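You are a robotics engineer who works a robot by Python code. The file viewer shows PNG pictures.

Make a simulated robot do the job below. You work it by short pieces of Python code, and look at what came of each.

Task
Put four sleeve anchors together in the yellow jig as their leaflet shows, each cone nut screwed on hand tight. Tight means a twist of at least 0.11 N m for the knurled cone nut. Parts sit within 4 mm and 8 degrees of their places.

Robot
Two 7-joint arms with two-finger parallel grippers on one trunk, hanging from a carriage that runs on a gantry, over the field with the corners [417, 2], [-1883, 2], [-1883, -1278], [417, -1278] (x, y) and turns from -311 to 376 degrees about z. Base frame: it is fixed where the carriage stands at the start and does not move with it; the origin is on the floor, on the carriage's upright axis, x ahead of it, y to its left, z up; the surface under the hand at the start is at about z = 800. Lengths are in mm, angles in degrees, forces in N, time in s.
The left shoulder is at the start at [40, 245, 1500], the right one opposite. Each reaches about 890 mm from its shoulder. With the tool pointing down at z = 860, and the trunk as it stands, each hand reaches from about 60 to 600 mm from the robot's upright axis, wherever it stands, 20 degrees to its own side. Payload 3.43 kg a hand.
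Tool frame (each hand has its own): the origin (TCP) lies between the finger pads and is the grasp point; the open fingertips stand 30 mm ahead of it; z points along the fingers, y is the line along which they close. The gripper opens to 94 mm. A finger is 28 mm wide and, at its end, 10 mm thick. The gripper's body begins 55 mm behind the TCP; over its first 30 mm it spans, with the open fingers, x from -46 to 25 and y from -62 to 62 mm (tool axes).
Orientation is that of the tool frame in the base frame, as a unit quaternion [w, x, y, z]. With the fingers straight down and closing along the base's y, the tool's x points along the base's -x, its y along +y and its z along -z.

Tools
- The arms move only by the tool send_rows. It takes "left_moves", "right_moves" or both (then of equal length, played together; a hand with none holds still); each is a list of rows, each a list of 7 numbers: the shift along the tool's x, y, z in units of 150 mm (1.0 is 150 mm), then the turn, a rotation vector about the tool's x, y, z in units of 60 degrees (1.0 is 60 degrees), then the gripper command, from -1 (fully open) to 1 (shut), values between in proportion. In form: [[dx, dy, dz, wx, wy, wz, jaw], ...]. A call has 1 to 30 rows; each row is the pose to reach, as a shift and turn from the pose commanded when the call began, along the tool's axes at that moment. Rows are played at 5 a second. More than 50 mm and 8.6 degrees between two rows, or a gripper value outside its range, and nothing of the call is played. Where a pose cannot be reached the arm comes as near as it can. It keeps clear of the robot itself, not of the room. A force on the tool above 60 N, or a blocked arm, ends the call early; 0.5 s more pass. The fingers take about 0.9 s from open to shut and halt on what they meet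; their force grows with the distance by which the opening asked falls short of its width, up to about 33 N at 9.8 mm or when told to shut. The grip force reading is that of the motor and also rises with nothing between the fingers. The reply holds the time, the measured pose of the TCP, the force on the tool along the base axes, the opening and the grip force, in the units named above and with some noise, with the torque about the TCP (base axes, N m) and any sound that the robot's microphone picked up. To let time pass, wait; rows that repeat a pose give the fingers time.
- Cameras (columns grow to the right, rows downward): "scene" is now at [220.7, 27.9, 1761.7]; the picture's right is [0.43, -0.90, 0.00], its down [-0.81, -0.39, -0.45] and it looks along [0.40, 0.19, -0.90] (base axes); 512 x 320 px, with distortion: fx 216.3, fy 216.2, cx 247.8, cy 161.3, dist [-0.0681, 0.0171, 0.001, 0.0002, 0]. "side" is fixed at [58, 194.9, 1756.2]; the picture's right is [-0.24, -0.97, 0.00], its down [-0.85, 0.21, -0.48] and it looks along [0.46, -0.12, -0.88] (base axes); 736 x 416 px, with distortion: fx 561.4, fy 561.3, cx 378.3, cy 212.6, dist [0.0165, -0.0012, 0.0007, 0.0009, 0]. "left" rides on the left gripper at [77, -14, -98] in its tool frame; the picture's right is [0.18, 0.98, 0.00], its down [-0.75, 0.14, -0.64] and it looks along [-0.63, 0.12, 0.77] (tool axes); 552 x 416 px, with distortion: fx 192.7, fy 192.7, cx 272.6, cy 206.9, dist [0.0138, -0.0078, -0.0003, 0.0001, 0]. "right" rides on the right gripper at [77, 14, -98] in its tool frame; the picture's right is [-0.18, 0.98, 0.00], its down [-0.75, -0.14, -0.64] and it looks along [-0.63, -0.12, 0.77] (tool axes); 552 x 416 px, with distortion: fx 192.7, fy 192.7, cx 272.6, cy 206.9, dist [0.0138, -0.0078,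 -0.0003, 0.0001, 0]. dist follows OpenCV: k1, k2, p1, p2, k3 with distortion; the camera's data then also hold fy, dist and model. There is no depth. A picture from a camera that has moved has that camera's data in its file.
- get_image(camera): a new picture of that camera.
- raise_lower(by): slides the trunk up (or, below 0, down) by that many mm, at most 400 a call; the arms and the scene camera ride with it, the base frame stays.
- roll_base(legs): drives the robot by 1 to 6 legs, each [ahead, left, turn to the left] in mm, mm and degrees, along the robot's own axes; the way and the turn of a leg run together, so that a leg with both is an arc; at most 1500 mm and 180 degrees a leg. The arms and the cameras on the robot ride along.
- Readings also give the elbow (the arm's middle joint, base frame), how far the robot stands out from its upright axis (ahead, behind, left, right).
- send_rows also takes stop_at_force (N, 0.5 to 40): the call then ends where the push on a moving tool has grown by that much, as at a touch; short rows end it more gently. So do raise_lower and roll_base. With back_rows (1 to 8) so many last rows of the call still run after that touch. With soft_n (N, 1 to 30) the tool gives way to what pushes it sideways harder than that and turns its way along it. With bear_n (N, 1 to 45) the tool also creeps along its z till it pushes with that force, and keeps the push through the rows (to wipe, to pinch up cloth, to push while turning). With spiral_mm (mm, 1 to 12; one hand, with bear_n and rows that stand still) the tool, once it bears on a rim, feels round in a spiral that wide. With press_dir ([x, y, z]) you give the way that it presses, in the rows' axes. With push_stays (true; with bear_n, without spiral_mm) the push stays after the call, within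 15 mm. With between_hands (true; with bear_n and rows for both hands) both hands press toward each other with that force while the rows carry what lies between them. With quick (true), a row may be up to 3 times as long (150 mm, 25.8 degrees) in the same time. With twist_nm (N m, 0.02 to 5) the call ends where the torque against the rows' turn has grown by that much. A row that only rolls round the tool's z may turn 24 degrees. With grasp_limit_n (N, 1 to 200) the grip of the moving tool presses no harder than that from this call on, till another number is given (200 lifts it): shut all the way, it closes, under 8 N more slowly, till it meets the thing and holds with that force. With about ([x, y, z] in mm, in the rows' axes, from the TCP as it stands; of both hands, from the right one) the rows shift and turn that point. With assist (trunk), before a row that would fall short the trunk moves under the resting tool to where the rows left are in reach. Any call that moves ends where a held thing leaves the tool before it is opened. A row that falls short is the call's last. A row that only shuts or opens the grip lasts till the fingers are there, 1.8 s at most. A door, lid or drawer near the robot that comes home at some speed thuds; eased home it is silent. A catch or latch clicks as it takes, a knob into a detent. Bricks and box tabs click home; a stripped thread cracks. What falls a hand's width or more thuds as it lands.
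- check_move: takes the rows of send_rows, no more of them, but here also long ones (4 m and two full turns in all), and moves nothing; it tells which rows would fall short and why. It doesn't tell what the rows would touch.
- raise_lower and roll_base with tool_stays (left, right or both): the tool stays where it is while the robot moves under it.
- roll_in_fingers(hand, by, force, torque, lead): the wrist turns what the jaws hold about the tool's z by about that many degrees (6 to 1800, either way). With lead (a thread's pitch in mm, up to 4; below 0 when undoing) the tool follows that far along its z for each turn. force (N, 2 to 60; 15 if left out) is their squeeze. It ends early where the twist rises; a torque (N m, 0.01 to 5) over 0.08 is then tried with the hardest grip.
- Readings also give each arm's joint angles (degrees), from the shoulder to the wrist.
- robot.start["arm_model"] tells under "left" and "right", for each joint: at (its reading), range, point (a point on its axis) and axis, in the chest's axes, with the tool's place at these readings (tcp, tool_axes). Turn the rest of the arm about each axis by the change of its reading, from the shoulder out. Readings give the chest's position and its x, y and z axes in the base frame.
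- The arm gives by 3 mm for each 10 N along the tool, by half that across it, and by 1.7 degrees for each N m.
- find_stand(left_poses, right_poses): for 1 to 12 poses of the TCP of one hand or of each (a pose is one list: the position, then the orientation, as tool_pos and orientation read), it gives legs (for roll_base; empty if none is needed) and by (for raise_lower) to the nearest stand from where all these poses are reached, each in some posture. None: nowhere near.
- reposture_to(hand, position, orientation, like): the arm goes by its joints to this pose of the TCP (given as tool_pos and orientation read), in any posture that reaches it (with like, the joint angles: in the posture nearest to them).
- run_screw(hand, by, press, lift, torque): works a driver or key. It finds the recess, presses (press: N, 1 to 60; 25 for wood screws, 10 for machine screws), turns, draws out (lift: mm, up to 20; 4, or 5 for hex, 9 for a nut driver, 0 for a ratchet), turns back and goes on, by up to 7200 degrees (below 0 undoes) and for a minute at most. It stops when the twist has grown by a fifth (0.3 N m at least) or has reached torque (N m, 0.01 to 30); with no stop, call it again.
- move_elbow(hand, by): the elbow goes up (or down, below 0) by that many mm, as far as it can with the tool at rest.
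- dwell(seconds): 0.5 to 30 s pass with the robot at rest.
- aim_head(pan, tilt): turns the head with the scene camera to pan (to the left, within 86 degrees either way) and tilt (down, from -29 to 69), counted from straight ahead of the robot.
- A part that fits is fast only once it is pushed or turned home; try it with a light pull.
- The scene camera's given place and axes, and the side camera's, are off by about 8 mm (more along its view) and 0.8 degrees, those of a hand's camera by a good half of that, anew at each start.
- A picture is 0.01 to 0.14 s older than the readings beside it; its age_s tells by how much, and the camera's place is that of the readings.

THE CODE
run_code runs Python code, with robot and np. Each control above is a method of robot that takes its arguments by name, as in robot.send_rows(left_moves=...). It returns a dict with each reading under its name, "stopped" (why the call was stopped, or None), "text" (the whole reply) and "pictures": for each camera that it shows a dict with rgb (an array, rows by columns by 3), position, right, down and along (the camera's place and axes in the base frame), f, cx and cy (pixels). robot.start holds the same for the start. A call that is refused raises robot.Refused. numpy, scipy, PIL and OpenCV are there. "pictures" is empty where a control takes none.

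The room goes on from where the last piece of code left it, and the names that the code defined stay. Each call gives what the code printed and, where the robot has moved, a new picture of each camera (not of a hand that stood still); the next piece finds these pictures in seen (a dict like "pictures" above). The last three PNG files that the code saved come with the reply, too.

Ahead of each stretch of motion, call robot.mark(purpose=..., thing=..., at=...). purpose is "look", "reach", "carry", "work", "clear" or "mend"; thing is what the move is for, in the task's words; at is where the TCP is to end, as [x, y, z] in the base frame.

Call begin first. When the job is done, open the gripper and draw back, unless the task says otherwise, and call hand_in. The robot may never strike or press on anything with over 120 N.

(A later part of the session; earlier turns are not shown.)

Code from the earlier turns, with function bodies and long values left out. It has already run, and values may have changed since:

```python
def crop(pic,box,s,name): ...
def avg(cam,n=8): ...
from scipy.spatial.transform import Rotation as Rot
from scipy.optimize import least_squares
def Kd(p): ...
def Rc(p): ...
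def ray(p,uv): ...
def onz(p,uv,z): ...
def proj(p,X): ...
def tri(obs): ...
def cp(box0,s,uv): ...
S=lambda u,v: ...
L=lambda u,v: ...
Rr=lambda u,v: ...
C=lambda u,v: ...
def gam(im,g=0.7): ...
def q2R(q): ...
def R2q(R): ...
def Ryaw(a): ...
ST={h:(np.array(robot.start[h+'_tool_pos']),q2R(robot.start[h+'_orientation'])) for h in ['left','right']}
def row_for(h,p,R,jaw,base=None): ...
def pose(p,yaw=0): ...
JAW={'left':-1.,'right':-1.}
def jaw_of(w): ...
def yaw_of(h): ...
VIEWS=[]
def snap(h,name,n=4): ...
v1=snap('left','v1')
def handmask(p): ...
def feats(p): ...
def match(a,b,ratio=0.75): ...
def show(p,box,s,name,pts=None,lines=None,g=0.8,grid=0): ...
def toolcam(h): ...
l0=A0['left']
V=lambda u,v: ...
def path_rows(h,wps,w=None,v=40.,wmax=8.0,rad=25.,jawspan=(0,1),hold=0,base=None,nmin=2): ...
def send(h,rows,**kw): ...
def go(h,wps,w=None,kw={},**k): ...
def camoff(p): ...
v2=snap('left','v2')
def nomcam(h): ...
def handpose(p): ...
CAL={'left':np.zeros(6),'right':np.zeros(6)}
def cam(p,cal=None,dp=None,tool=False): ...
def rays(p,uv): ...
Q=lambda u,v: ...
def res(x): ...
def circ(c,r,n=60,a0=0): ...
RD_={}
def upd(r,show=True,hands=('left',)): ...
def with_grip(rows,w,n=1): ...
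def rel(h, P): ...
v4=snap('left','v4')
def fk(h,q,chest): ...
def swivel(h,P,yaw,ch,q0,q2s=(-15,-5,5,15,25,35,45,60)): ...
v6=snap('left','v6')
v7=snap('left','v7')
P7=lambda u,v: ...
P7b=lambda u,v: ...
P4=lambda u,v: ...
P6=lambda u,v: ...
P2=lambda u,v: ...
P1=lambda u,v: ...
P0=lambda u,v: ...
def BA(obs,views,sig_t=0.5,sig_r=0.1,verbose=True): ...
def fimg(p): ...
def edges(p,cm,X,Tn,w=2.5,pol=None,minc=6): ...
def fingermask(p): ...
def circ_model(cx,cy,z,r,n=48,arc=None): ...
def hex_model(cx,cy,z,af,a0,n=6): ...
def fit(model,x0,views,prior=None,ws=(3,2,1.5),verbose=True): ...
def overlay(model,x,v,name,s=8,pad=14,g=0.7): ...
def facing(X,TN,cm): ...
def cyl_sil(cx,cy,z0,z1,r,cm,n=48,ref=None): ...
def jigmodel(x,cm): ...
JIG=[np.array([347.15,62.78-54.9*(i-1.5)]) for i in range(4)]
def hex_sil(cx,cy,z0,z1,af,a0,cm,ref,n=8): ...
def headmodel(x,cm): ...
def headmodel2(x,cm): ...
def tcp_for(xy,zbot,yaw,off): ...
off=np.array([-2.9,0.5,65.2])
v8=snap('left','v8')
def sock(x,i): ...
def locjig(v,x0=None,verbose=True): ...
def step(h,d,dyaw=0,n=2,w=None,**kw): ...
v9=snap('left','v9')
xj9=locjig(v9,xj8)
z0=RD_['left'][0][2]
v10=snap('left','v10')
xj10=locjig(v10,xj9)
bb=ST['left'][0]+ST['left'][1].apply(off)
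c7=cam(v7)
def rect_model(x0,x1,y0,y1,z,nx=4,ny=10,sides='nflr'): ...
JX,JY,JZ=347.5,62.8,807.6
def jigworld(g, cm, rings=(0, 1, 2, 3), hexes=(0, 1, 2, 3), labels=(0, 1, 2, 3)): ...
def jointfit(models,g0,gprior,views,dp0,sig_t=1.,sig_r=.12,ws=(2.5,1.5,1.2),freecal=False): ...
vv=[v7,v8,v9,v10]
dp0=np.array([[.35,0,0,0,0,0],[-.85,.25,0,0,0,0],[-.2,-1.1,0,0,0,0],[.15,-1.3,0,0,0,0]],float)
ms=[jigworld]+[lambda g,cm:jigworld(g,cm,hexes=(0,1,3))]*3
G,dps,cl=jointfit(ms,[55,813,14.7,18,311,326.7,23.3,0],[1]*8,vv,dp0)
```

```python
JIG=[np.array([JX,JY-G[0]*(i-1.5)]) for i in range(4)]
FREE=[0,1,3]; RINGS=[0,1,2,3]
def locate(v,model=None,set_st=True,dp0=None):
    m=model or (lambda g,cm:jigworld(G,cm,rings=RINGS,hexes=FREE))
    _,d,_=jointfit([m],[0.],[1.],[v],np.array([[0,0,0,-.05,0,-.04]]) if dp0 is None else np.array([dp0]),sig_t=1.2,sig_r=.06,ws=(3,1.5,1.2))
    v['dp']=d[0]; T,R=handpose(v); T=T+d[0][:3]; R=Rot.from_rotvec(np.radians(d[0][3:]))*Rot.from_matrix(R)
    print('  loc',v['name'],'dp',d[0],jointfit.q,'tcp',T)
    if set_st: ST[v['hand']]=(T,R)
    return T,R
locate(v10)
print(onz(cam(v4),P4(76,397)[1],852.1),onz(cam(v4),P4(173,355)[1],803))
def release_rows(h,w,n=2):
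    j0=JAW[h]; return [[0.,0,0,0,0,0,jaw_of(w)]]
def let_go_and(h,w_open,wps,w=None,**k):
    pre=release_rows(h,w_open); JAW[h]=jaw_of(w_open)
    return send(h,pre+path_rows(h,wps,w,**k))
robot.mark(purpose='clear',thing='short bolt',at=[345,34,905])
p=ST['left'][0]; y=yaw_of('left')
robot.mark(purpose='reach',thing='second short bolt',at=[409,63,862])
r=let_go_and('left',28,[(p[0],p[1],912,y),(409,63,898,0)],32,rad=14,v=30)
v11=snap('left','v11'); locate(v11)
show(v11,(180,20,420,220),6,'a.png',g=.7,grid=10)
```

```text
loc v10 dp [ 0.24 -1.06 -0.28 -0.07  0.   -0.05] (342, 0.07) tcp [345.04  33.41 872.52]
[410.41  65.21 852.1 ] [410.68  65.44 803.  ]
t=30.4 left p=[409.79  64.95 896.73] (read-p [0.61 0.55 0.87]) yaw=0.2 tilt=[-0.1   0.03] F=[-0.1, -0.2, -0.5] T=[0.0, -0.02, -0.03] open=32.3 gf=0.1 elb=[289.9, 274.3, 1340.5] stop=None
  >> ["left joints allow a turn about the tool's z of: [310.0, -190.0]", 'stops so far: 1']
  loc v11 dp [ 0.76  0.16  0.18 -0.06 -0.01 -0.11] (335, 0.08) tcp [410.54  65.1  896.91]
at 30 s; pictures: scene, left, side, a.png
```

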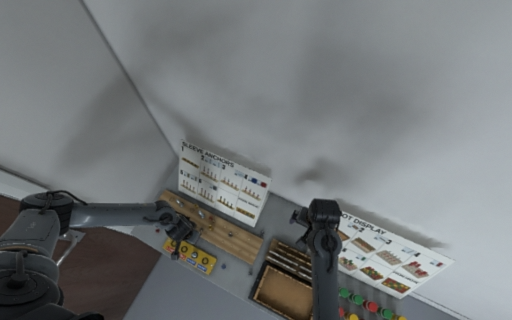

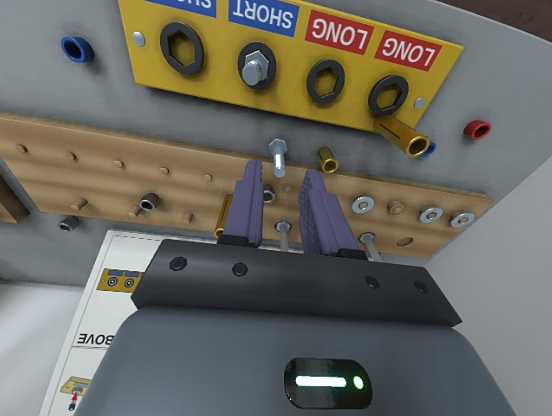

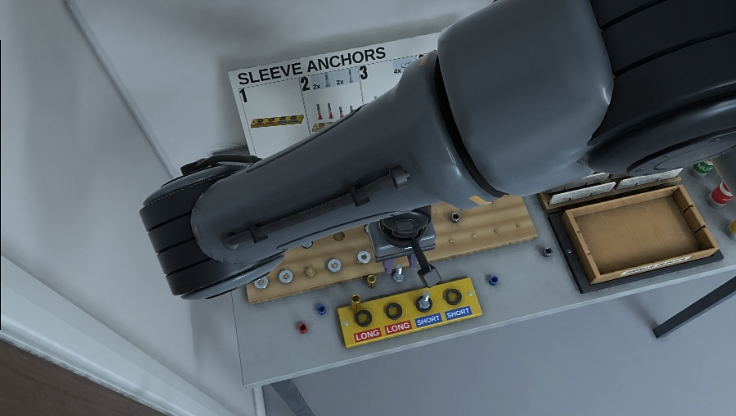

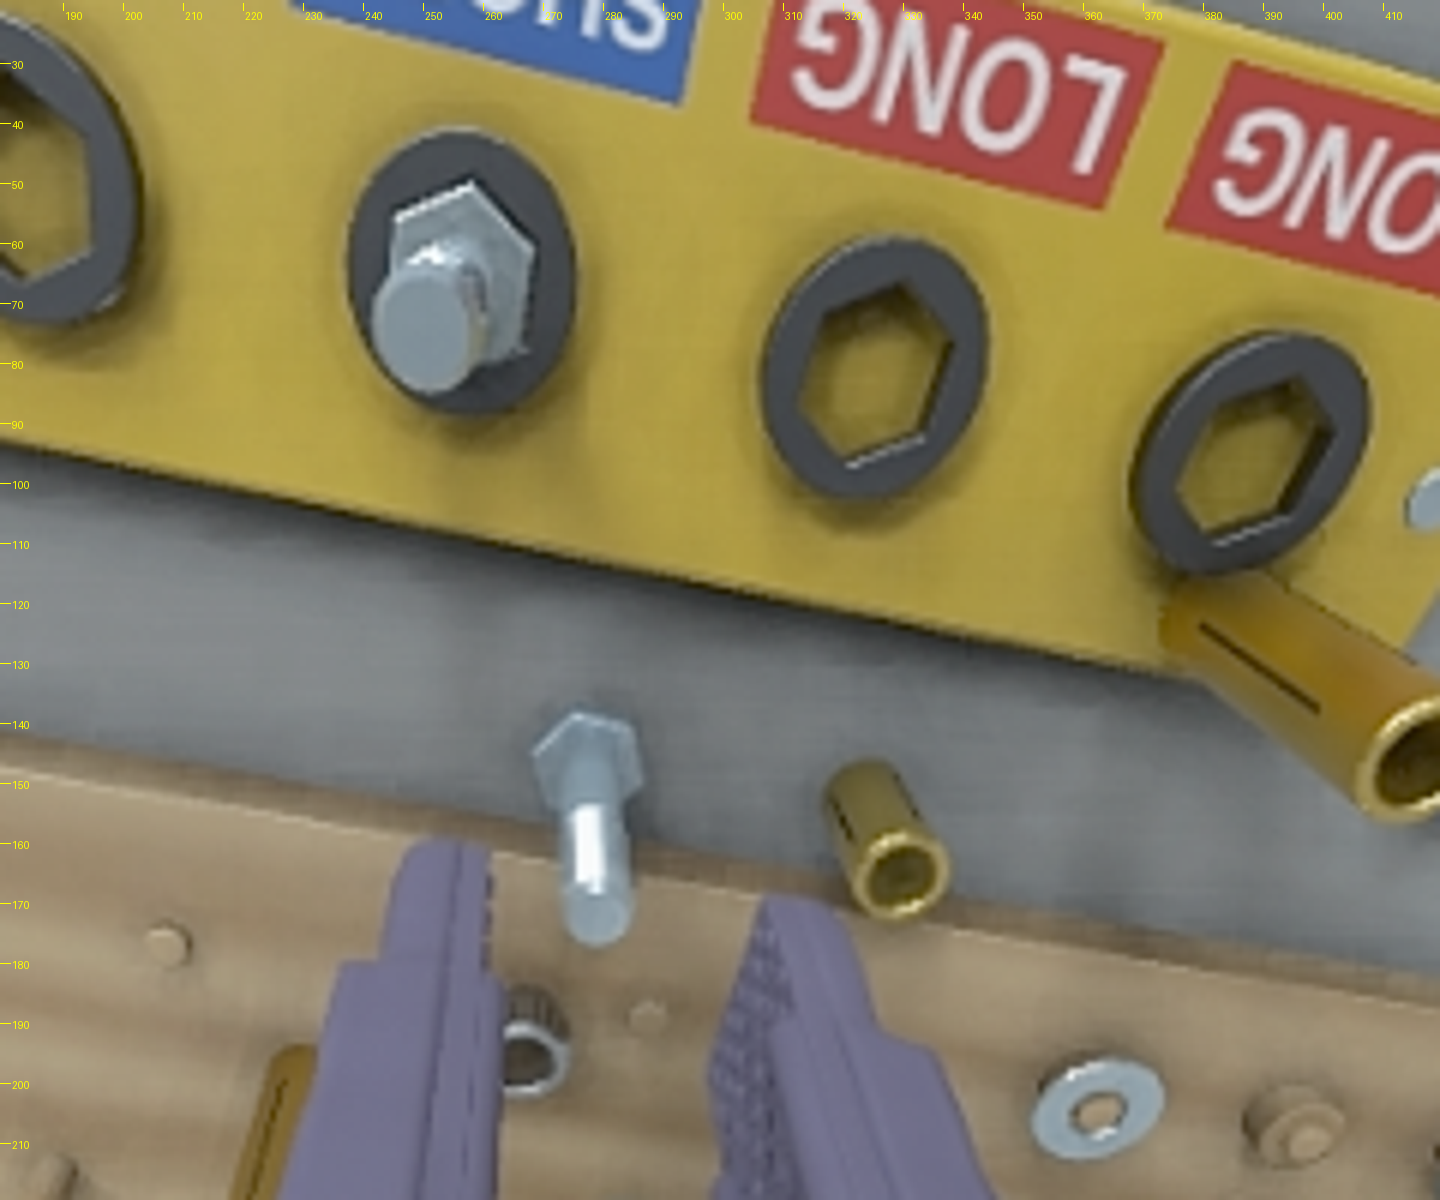

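```python
ZT=796.6; ZB=810.6
def hexinit(v,uvs,z):
    P=np.array([onz(cam(v),u,z)[:2] for u in uvs])
    s=least_squares(lambda c:np.linalg.norm(P-c,axis=1)-9.8,P.mean(0)+[1,0]); a=np.arctan2(*(P-s.x).T[::-1]); a0=np.degrees(np.angle(np.exp(6j*a).sum())/6)
    return np.r_[s.x,a0]
hi=hexinit(v11,[(276,138),(283.8,140.5),(286.5,150),(268.3,145.3),(271,154)],ZT+6.4); print(hi)
def mkhead(z): return lambda x,cm:[(*hex_model(x[0],x[1],z,x[3],x[2]),(-.6,-.6,-.6))]
xb=fit(mkhead(ZT+6.4),np.r_[hi,17.2],[v11],prior=[3,3,10,1],ws=(1.5,1.2,1)); a=overlay(mkhead(ZT+6.4),xb,v11,'a.png',16)
topm=lambda x,cm:[(*circ_model(x[0],x[1],x[2],x[3],32,arc=(-90,90)),None)]
xt=fit(topm,[xb[0],xb[1],852,4.9],[v11],prior=[.02,3,5,.3],ws=(2,1.5,1)); overlay(topm,xt,v11,'b.png',16)
topm2=lambda x,cm:[(*circ_model(x[0],x[1],x[2],x[3],32),None)]
print(onz(cam(v11),(250,74.3),863.2))
```

```text
[410.64  64.57  25.62]
  fit [410.43  64.6   25.22  17.39] n 36 med 0.1
  fit [410.43  64.53 854.03   4.39] n 36 med 0.02
[347.82  34.4  863.2 ]
at 30 s; pictures: a.png, b.png
```

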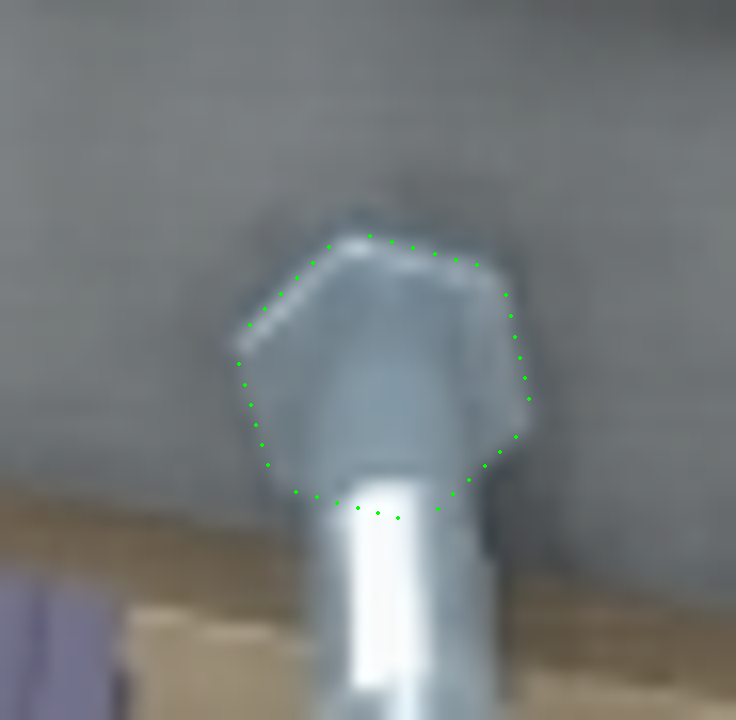

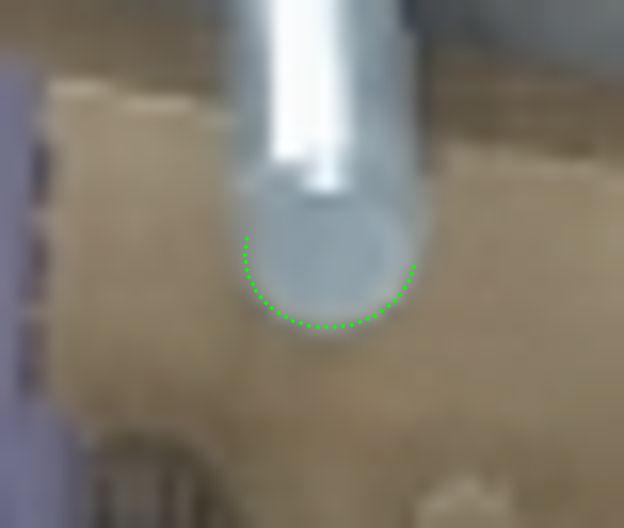

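```python
def grasp(h,P,yaw,wpre,v=22,**kw):
    r=send(h,with_grip(path_rows(h,[(*P,yaw)],wpre,v=v),0),**kw); return r
r=grasp('left',(410.4,64.6,862),0,24)
v12=snap('left','v12'); locate(v12)
assert 7<r['left_opening']<10.5
off=rel('left',(xb[0],xb[1],ZT)); ha=xb[2]-yaw_of('left'); print(off,ha)
def heldhead(v,off,ha):
    T,R=ST['left']; b=T+R.apply(off); y=yaw_of('left')
    m=lambda x,cm:[(*hex_sil(x[0],x[1],b[2],b[2]+6.4,17,x[2],cm,(b[0],b[1],ha+y)),None)]
    x=fit(m,[b[0],b[1],ha+y],[v],prior=[1,1,3],ws=(1.5,1.2,1)); overlay(m,x,v,'a.png',16)
    return rel('left',[x[0],x[1],b[2]]),x[2]-y
robot.mark(purpose='carry',thing='second short bolt',at=[347,-20,873])
yw=-((ha+30)%60-30); tgt=tcp_for(JIG[3],816,yw,off); print(tgt)
r=go('left',[(409,63,890,0),(385,2,892,yw*.6),tgt],rad=20,v=28)
v13=snap('left','v13'); locate(v13); print(heldhead(v13,off,ha))
print('err',JIG[3]-(ST['left'][0]+ST['left'][1].apply(off))[:2])
```

```text
t=32.3 left p=[409.18  63.7  863.89] (read-p [ 1.22 -0.3   1.41]) yaw=0.2 tilt=[0.32 0.22] F=[1.0, -0.5, 0.7] T=[-0.03, -0.01, 0.03] open=8.4 gf=33.7 elb=[291.8, 254.9, 1323.1] stop=None
  >> ["left joints allow a turn about the tool's z of: [310.0, -200.0]", 'stops so far: 1']
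  loc v12 dp [ 0.88  0.05 -0.06 -0.07 -0.01 -0.09] (324, 0.07) tcp [410.05  63.75 863.83]
[-0.62  0.56 67.23] 25.126406105301996
[346.7  -19.86 883.23 -25.13]
t=34.2 left p=[344.14 -21.45 882.88] (read-p [2.86 0.35 0.52]) yaw=-25.2 tilt=[ 0.09 -0.24] F=[-0.5, -0.2, -0.2] T=[0.01, -0.04, 0.0] open=8.4 gf=33.1 elb=[293.9, 235.2, 1308.4] stop=None
  >> ["left joints allow a turn about the tool's z of: [300.0, -210.0]", 'stops so far: 1']
  loc v13 dp [ 0.28 -1.47 -1.11 -0.07 -0.   -0.06] (345, 0.07) tcp [344.42 -22.92 881.77]
  fit [345.83 -23.06  -0.13] n 29 med 0.13
(array([-1.09,  0.33, 67.23]), np.float64(25.088557887878164))
err [2.   3.03]
at 34 s; pictures: scene, left, side, a.png
```

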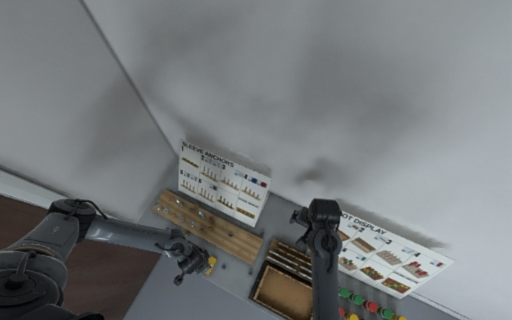

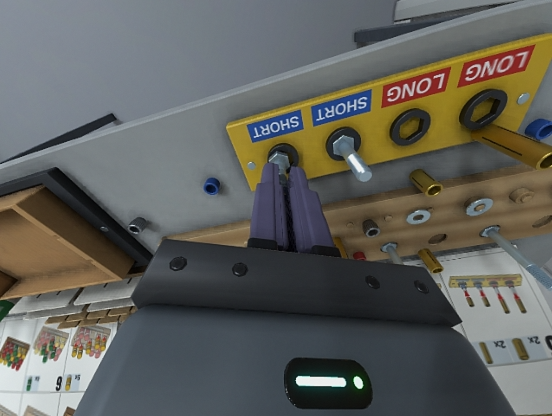

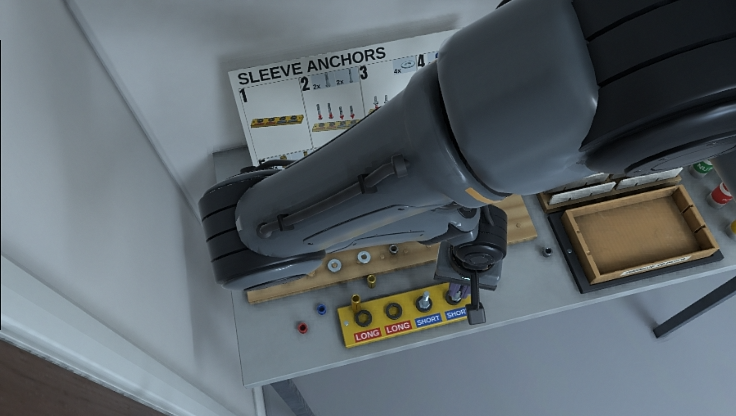

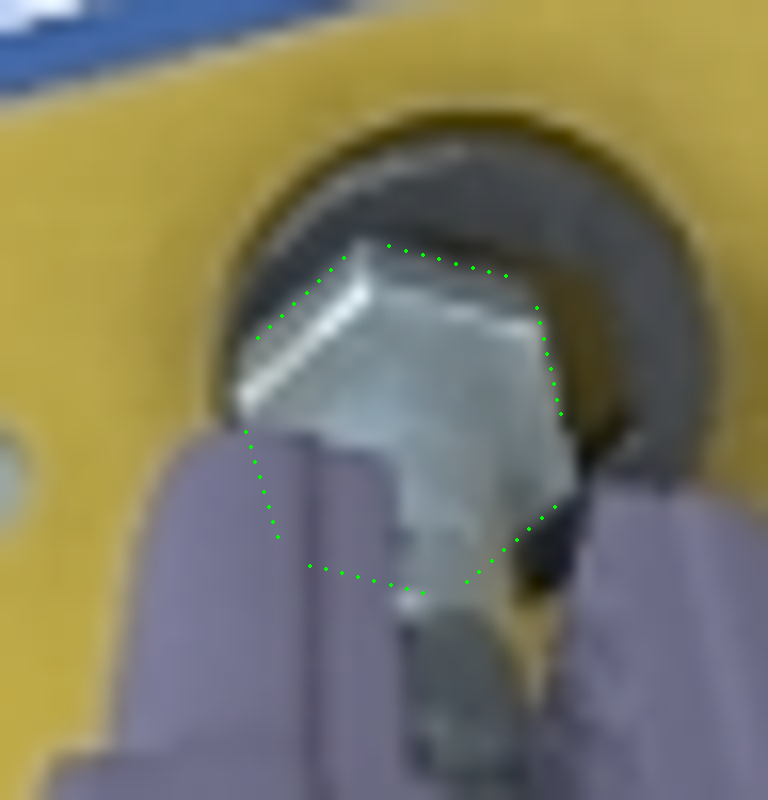

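```python
off=np.array([-1.0,0.35,67.23]); FREE=[0,1]
def botpos(off): return ST['left'][0]+ST['left'][1].apply(off)
def align(target,off,zb,name,tol=0.35,tries=3):
    for i in range(tries):
        b=botpos(off); e=np.array(target)-b[:2]; print('  err',e,'zbot',round(b[2],2))
        if np.linalg.norm(e)<tol: return True
        step('left',np.r_[e,zb-b[2]]); v=snap('left',name+str(i),3); locate(v)
    b=botpos(off); e=np.array(target)-b[:2]; print('  err',e,'zbot',round(b[2],2)); return np.linalg.norm(e)<tol*1.5
ok=align(JIG[3],off,814.3,'s4_')
if ok:
    r=step('left',(0,0,805-botpos(off)[2]),n=4,stop_at_force=5); v=snap('left','s4in'); locate(v); print(botpos(off))
show(VIEWS[-1],(250,130,310,190),14,'a.png',g=.6)
```

```text
err [1.75 3.38] zbot 814.55
t=35.1 left p=[346.7  -17.27 882.27] (read-p [ 0.6  -0.03  0.93]) yaw=-25.1 tilt=[ 0.22 -0.26] F=[-0.4, 0.2, -0.8] T=[0.01, -0.01, -0.02] open=8.4 gf=32.9 elb=[295.8, 236.9, 1309.5] stop=None
  >> ["left joints allow a turn about the tool's z of: [300.0, -210.0]", 'stops so far: 1']
  loc s4_0 dp [-0.38 -0.67 -0.54 -0.1  -0.   -0.02] (339, 0.07) tcp [346.32 -17.94 881.73]
  err [-0.18 -1.72] zbot 814.51
t=35.6 left p=[346.72 -20.14 882.88] (read-p [0.08 0.84 0.52]) yaw=-25.2 tilt=[ 0.05 -0.23] F=[-0.7, -0.8, -0.7] T=[-0.03, 0.03, -0.02] open=8.4 gf=32.9 elb=[296.9, 237.9, 1310.8] stop=None
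  >> ["left joints allow a turn about the tool's z of: [300.0, -210.0]", 'stops so far: 1']
  loc s4_1 dp [-1.12  0.46 -0.92 -0.08  0.   -0.02] (336, 0.07) tcp [345.6  -19.68 881.96]
  err [0.58 0.19] zbot 814.73
t=36.1 left p=[346.83 -19.79 882.88] (read-p [0.07 0.79 0.52]) yaw=-25.2 tilt=[ 0.07 -0.23] F=[0.3, 0.4, -0.6] T=[-0.02, 0.02, 0.0] open=8.4 gf=33.5 elb=[296.9, 237.9, 1310.8] stop=None
  >> ["left joints allow a turn about the tool's z of: [300.0, -210.0]", 'stops so far: 1']
  loc s4_2 dp [-1.05  0.33 -0.9  -0.08  0.   -0.02] (333, 0.07) tcp [345.78 -19.45 881.97]
  err [ 0.4  -0.05] zbot 814.75
t=37.5 left p=[346.66 -18.18 874.96] (read-p [ 0.44 -0.02  2.64]) yaw=-25.1 tilt=[-0.13 -0.24] F=[-0.3, -0.7, 0.5] T=[0.02, 0.01, 0.02] open=8.4 gf=33.1 elb=[296.4, 237.6, 1309.6] stop=stopped in row 4 (left hand): the force on the tool changed by as much as was asked; the commanded pose now lies on the row's line, as far along as the tool got
  >> ["left joints allow a turn about the tool's z of: [300.0, -210.0]", 'stops so far: 1', "stopped in row 4 (left hand): the force on the tool changed by as much as was asked; the commanded pose now lies on the row's line, as far along as the tool got"]
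  loc s4in dp [-1.3  -0.61  0.84 -0.07 -0.   -0.02] (330, 0.07) tcp [345.36 -18.8  875.8 ]
[346.7  -19.14 808.58]
at 37 s; pictures: scene, left, side, a.png
```

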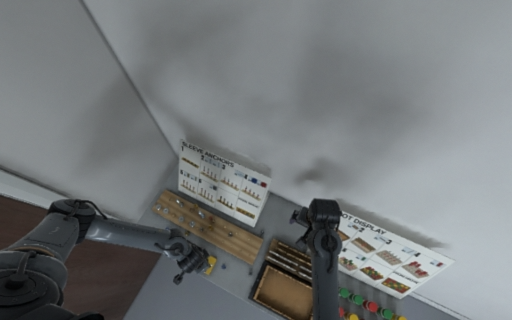

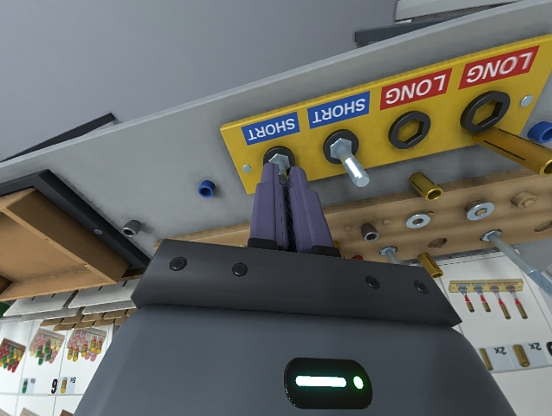

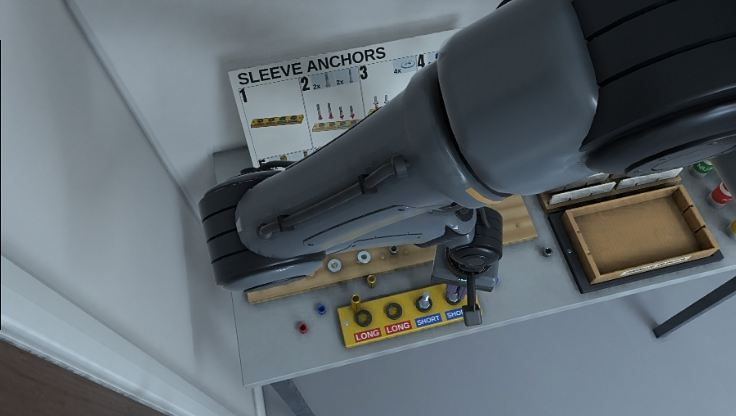

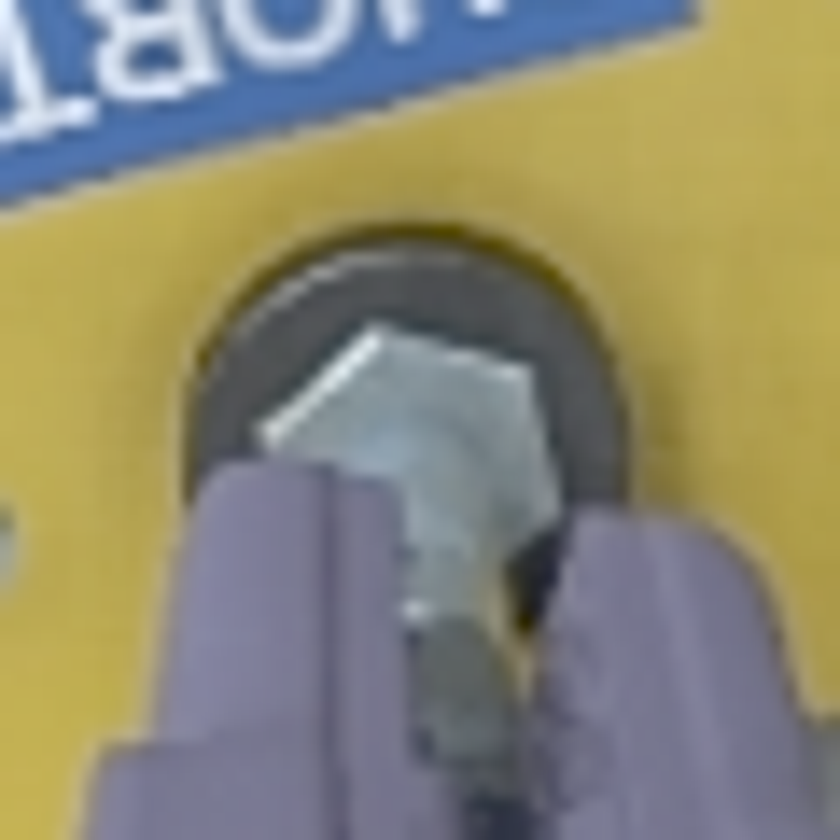

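```python
for v in [l0,v1,v2,v4,v6]: v['dp']=v['dp_ba']
def mksil(z0,h,pol=None):
    return lambda x,cm:[(*cyl_sil(x[0],x[1],z0,z0+x[2],x[3],cm,ref=mksil.ref),pol)]
def fitcyl(P,z0,h,r,views,pol=None,prior=(3,3,3,1),name=None,ws=(2.5,1.5,1.2)):
    ref=tuple(P[:2])
    def m(x,cm):
        X,TN=cyl_sil(x[0],x[1],z0,z0+x[2],x[3],cm,ref=ref); out=[(X,TN,pol)]
        d=np.array(ref)-cm['position'][:2]; D=np.linalg.norm(d)
        if h>8 and D>25:
            a=np.arctan2(d[1],d[0]); XS=[];TS=[]
            for sg in (1,-1):
                b=a+sg*(np.pi/2+np.arcsin(r/D)); N=np.array([np.cos(b),np.sin(b),0])
                for t in np.linspace(.1,.9,int(h/2.5)): XS.append(np.array([x[0],x[1],z0+x[2]*t])+N*x[3]); TS.append([N,[0,0,1]])
            out.append((np.array(XS),np.array(TS,float),pol))
        return out
    x=fit(m,[P[0],P[1],h,r],views,prior=prior,ws=ws)
    if name: overlay(m,x,views[-1],name,10)
    return x
print(onz(cam(v7),P7b(1373,665)[1],JZ+55.6))
p=onz(cam(v7),P7b(1373,665)[1],JZ+55.6)
xs=fitcyl(p,JZ,55.6,7.2,[v7,v13,v11],name='a.png')
hb=hexinit(v6,[P6(*u)[1] for u in [(1055,150),(1090,148),(1113,196),(1093,241),(1058,243),(1037,198)]],813.2); print(hb)
xB=fit(mkhead(813.2),np.r_[hb,17.2],[v6],prior=[3,3,10,1],ws=(1.5,1.2,1)); overlay(mkhead(813.2),xB,v6,'b.png',16)
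show(v2,(115,140,160,185),16,'c.png',g=.7,grid=5)
```

```text
[367.74 153.53 863.2 ]
  fit [367.53 152.98  54.32   7.5 ] n 239 med 0.19
[512.41  92.1   -7.32]
  fit [512.54  91.93  -0.3   17.22] n 40 med 0.11
at 37 s; pictures: a.png, b.png, c.png
```

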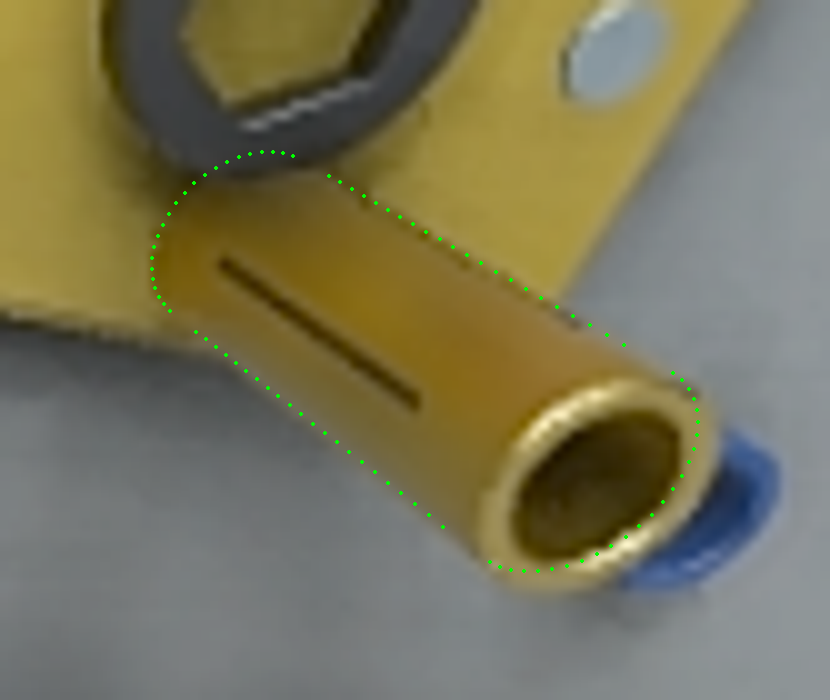

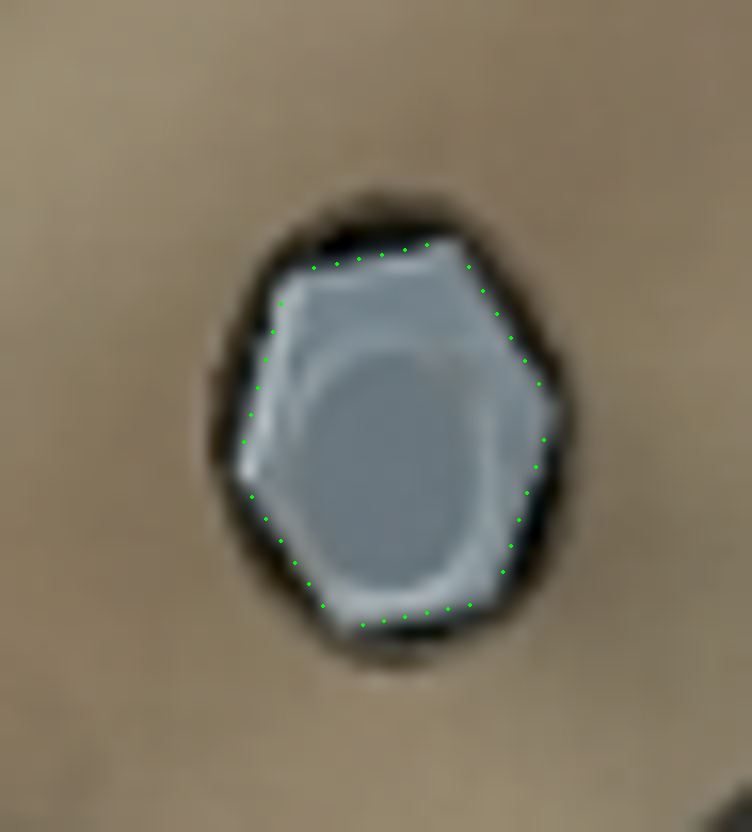

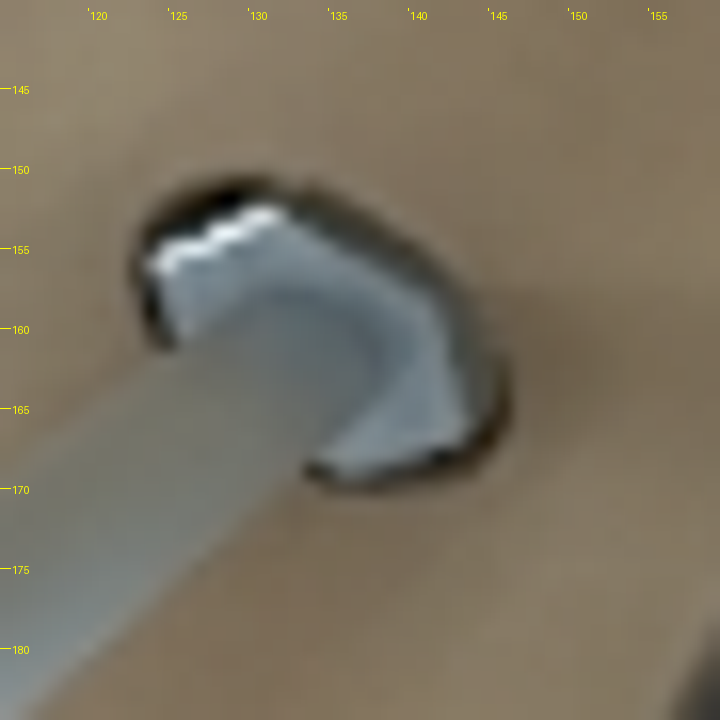

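```python
def send(h,rows,**kw):
    r=robot.send_rows(**{h+'_moves':rows},**kw); JAW[h]=rows[-1][6]; upd(r,hands=(h,))
    extra=[l for l in r['text'].split('\n') if not l.startswith(('time','left_','right_','trunk travel','robot x','stands out','chest','head pan','left joints allow','stops so far','stopped in row'))]
    if extra: print('  >>',extra)
    return r
p=ST['left'][0]; y=yaw_of('left')
robot.mark(purpose='reach',thing='long bolt',at=[512,92,893])
r=let_go_and('left',28,[(p[0],p[1],925,y),(470,65,936,-4),(512.4,91.8,928,0)],32,rad=18,v=38)
v14=snap('left','v14')
xB2=fit(mkhead(813.2),xB,[v14],prior=[3,3,10,1],ws=(2.5,1.5,1)); overlay(mkhead(813.2),xB2,v14,'a.png',10,pad=40)
```

```text
t=40.5 left p=[514.77  93.03 929.17] (read-p [0.73 0.97 1.13]) yaw=0.1 tilt=[-0.11  0.  ] F=[-0.3, 0.7, -0.2] T=[-0.05, 0.01, -0.03] open=31.9 gf=0.0 elb=[333.6, 262.2, 1348.6] stop=None
  fit [511.01  91.4   -1.05  17.35] n 36 med 0.11
at 41 s; pictures: scene, left, side, a.png
```

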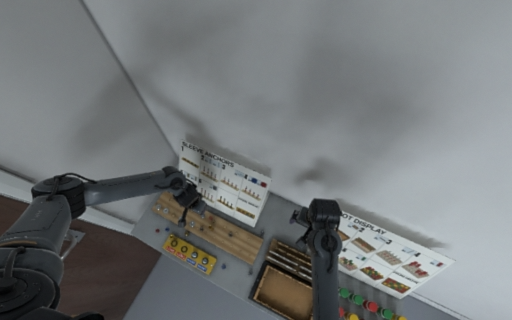

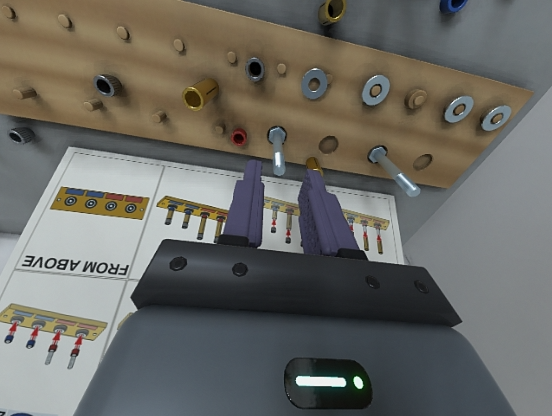

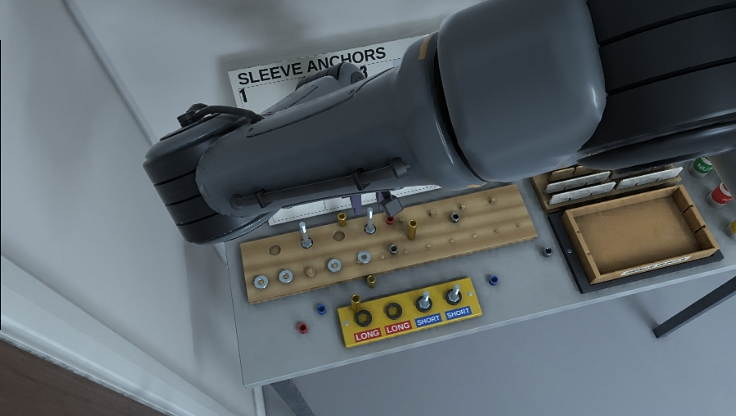

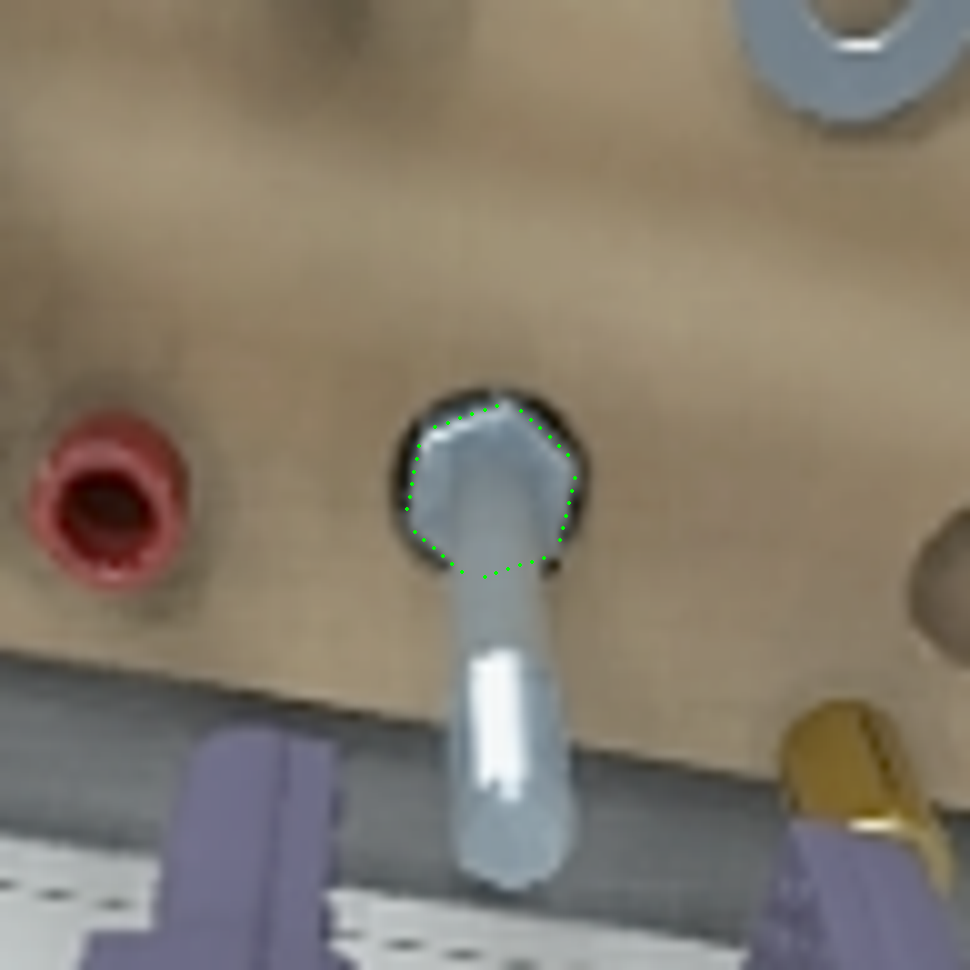

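```python
r=grasp('left',(xB2[0],xB2[1],894),0,24)
v15=snap('left','v15'); assert 7<r['left_opening']<10.5
xg=fit(mkhead(813.2),xB2,[v15],prior=[3,3,10,.1],ws=(2.5,1.5,1)); overlay(mkhead(813.2),xg,v15,'b.png',16)
off=rel('left',(xg[0],xg[1],806.8)); ha=xg[2]-yaw_of('left'); print(off,ha)
robot.mark(purpose='carry',thing='long bolt',at=[347,90,895])
tgt=tcp_for(JIG[1],819,-ha,off); p=ST['left'][0]
r=go('left',[(p[0],p[1],938,0),(tgt[0]+12,tgt[1],935,tgt[3]),tgt],rad=22,v=35)
v16=snap('left','v16'); locate(v16); o2=heldhead(v16,off,ha); print(o2)
print('err',JIG[1]-botpos(o2[0])[:2],botpos(off))
```

```text
t=42.6 left p=[509.81  90.83 893.93] (read-p [0.29 0.37 1.27]) yaw=0.0 tilt=[0.18 0.16] F=[0.1, -0.1, 0.3] T=[0.01, 0.0, 0.01] open=8.6 gf=32.7 elb=[332.9, 245.8, 1330.7] stop=None
  fit [511.66  91.35  -0.88  17.35] n 32 med 0.01
[-2.1   0.25 87.12] -0.9061183864114395
t=44.8 left p=[344.82  90.36 905.07] (read-p [ 1.98 -0.56 -0.37]) yaw=0.6 tilt=[-0.   -0.05] F=[-0.4, -0.7, -1.8] T=[-0.05, 0.0, 0.0] open=8.6 gf=33.1 elb=[255.4, 297.7, 1368.4] stop=None
  loc v16 dp [ 0.24  0.58 -0.9  -0.07 -0.   -0.04] (325, 0.07) tcp [345.06  90.94 904.16]
  fit [348.22  91.18  -0.15] n 37 med 0.2
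(array([-3.08,  0.32, 87.12]), np.float64(-0.7521787511506353))
err [-0.72 -0.9 ] [347.23  91.1  817.04]
at 45 s; pictures: scene, left, side, b.png, a.png
```

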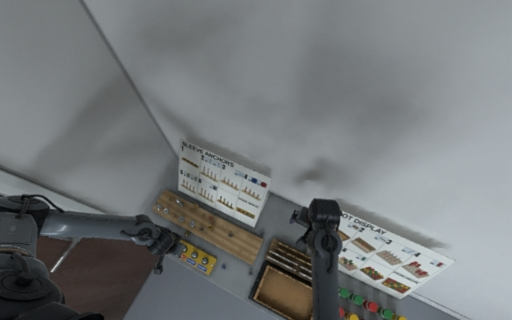

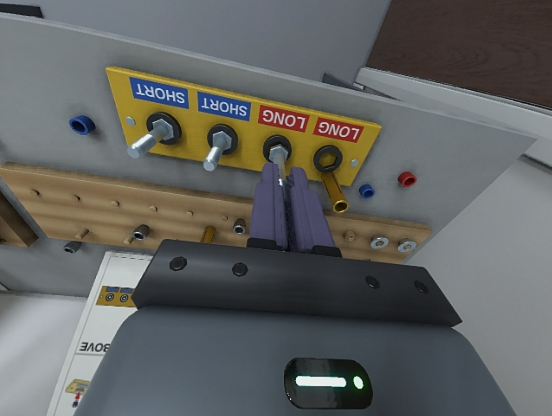

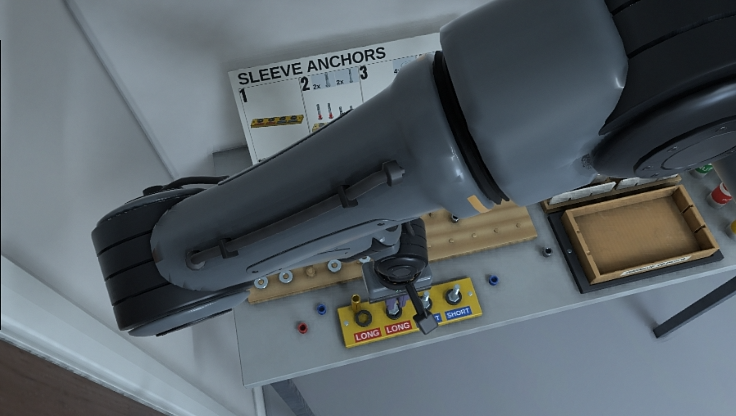

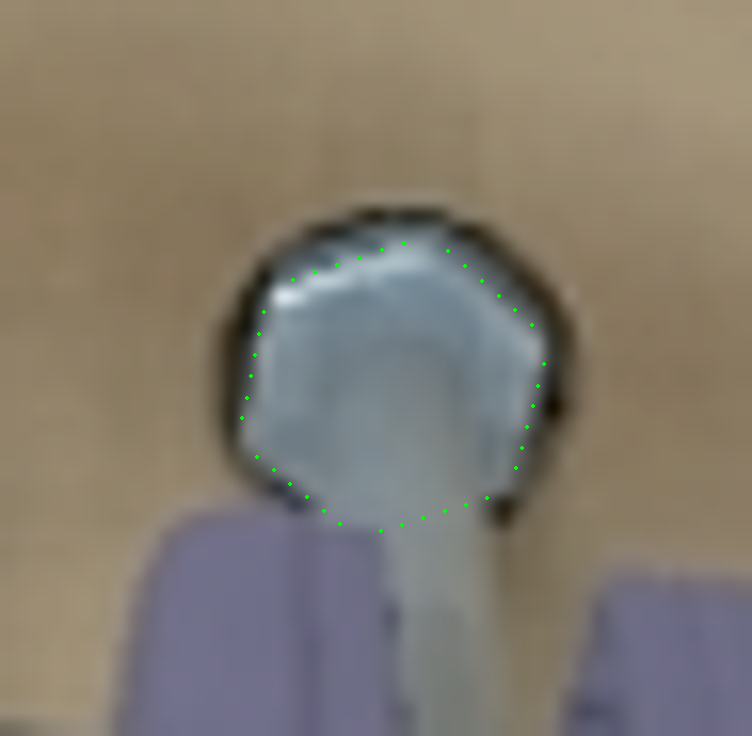

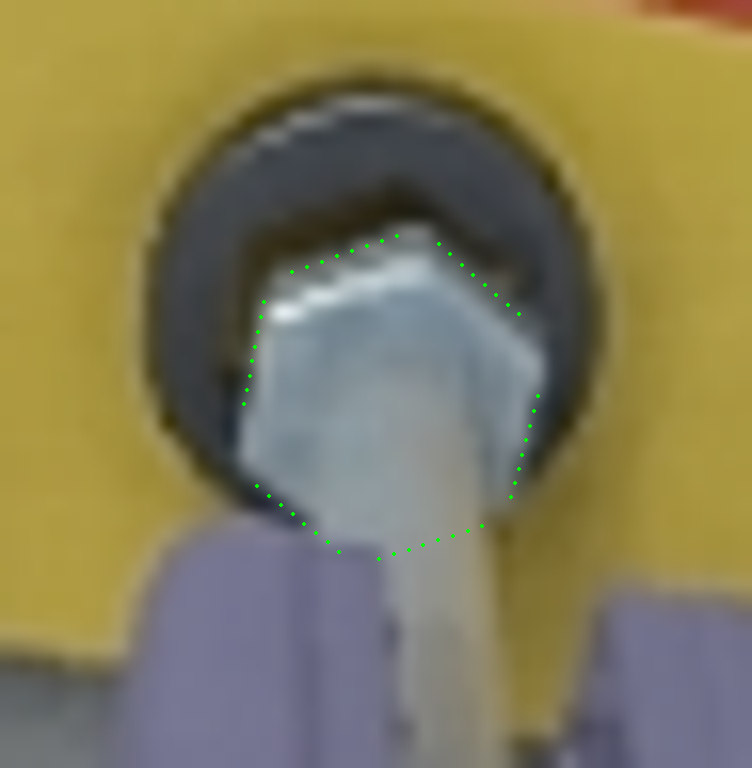

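```python
def insert(target,off,z_mid,z_end,F=5,seg=3.,gain=1.,**kw):
    p,R=ST['left']; b=botpos(off); e=(np.array(target)-b[:2])*gain
    zs=[z_mid]+list(np.linspace(z_mid,z_end,int(np.ceil((z_mid-z_end)/seg))+1)[1:])
    rows=[[float(x) for x in row_for('left',p+np.r_[e,z-b[2]],R,JAW['left'])] for z in zs]
    print('  corr',e); return send('left',rows,stop_at_force=F,**kw)
off=np.array([-2.6,0.3,87.12]); FREE=[0]
r=insert(JIG[1],off,815,804.5)
v=snap('left','s2in'); locate(v); print(botpos(off))
show(v,(250,125,310,185),14,'a.png',g=.6)
```

```text
corr [-0.23 -0.88]
t=46.3 left p=[344.45  88.73 897.04] (read-p [1.45 0.87 0.36]) yaw=0.6 tilt=[-0.14  0.17] F=[-1.2, 0.7, 0.5] T=[-0.03, 0.11, -0.01] open=8.6 gf=33.2 elb=[257.4, 296.9, 1365.2] stop=stopped in row 5 (left hand): the force on the tool changed by as much as was asked; the commanded pose now lies on the row's line, as far along as the tool got
  loc s2in dp [-0.08  1.07  0.29 -0.07  0.   -0.05] (314, 0.07) tcp [344.37  89.8  897.34]
[346.71  89.82 810.21]
at 46 s; pictures: scene, left, side, a.png
```

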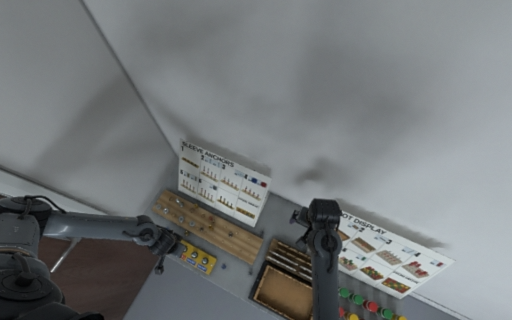

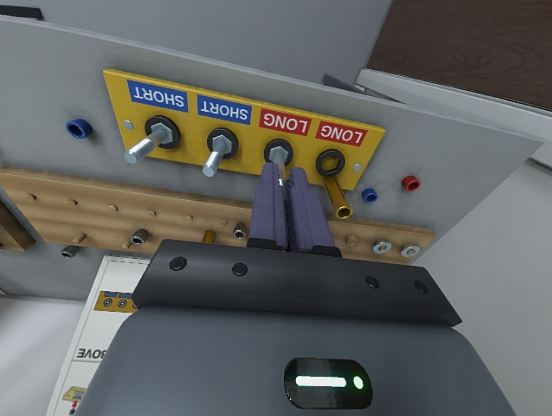

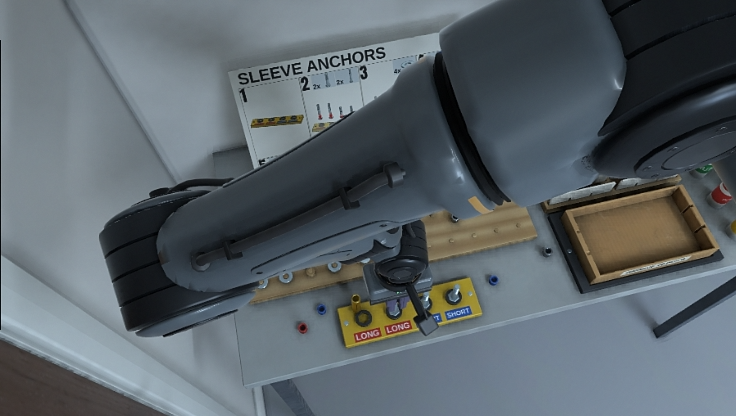

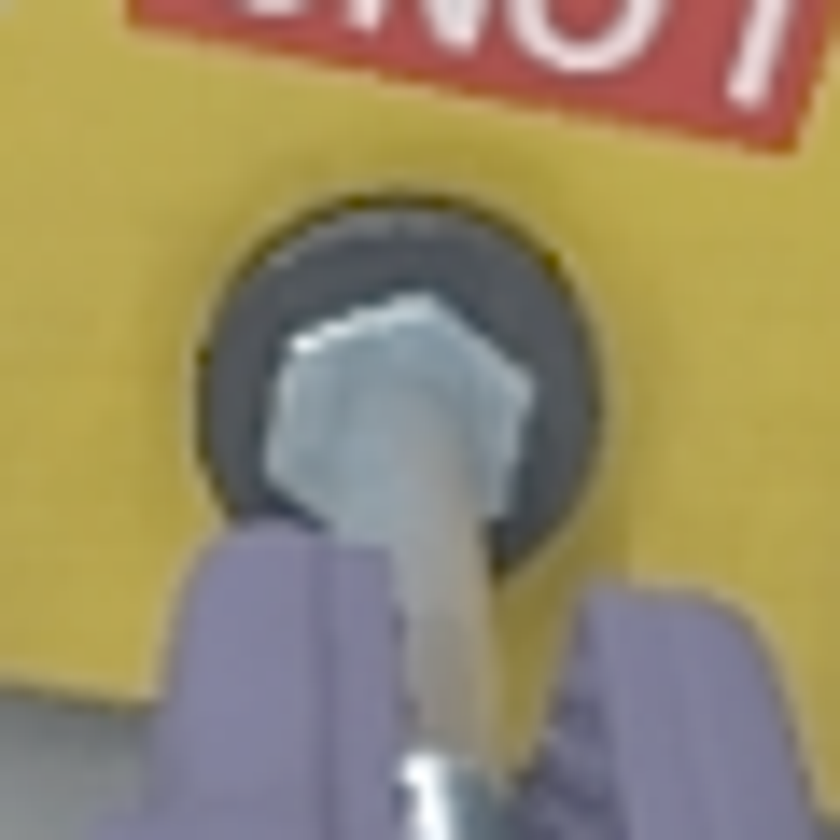

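```python
p=ST['left'][0]; y=yaw_of('left')
robot.mark(purpose='reach',thing='second long bolt',at=[512,213,893])
r=let_go_and('left',28,[(p[0],p[1],945,y),(470,180,936,0),(511.5,212.5,928,0)],32,rad=18,v=38)
print(r['stands out'],r['left_joint angles'])
v17=snap('left','v17')
xA=fit(mkhead(811.5),[512,212.8,0,17.2],[v17],prior=[3,3,10,1],ws=(2.5,1.5,1)); overlay(mkhead(811.5),xA,v17,'a.png',10,pad=40)
```

```text
t=49.6 left p=[513.64 214.81 930.2 ] (read-p [-0.74 -1.81  0.9 ]) yaw=0.3 tilt=[ 0.09 -0.36] F=[0.0, 2.2, -0.3] T=[0.01, 0.0, -0.01] open=31.8 gf=0.1 elb=[311.9, 300.0, 1381.5] stop=None
[489.0, 94.0, 600.0, 307.0] [24.5, 60.6, -67.1, 80.5, -47.1, -20.5, 95.6]
  fit [513.42 213.75  -0.51  17.55] n 36 med 0.1
at 50 s; pictures: scene, left, side, a.png
```

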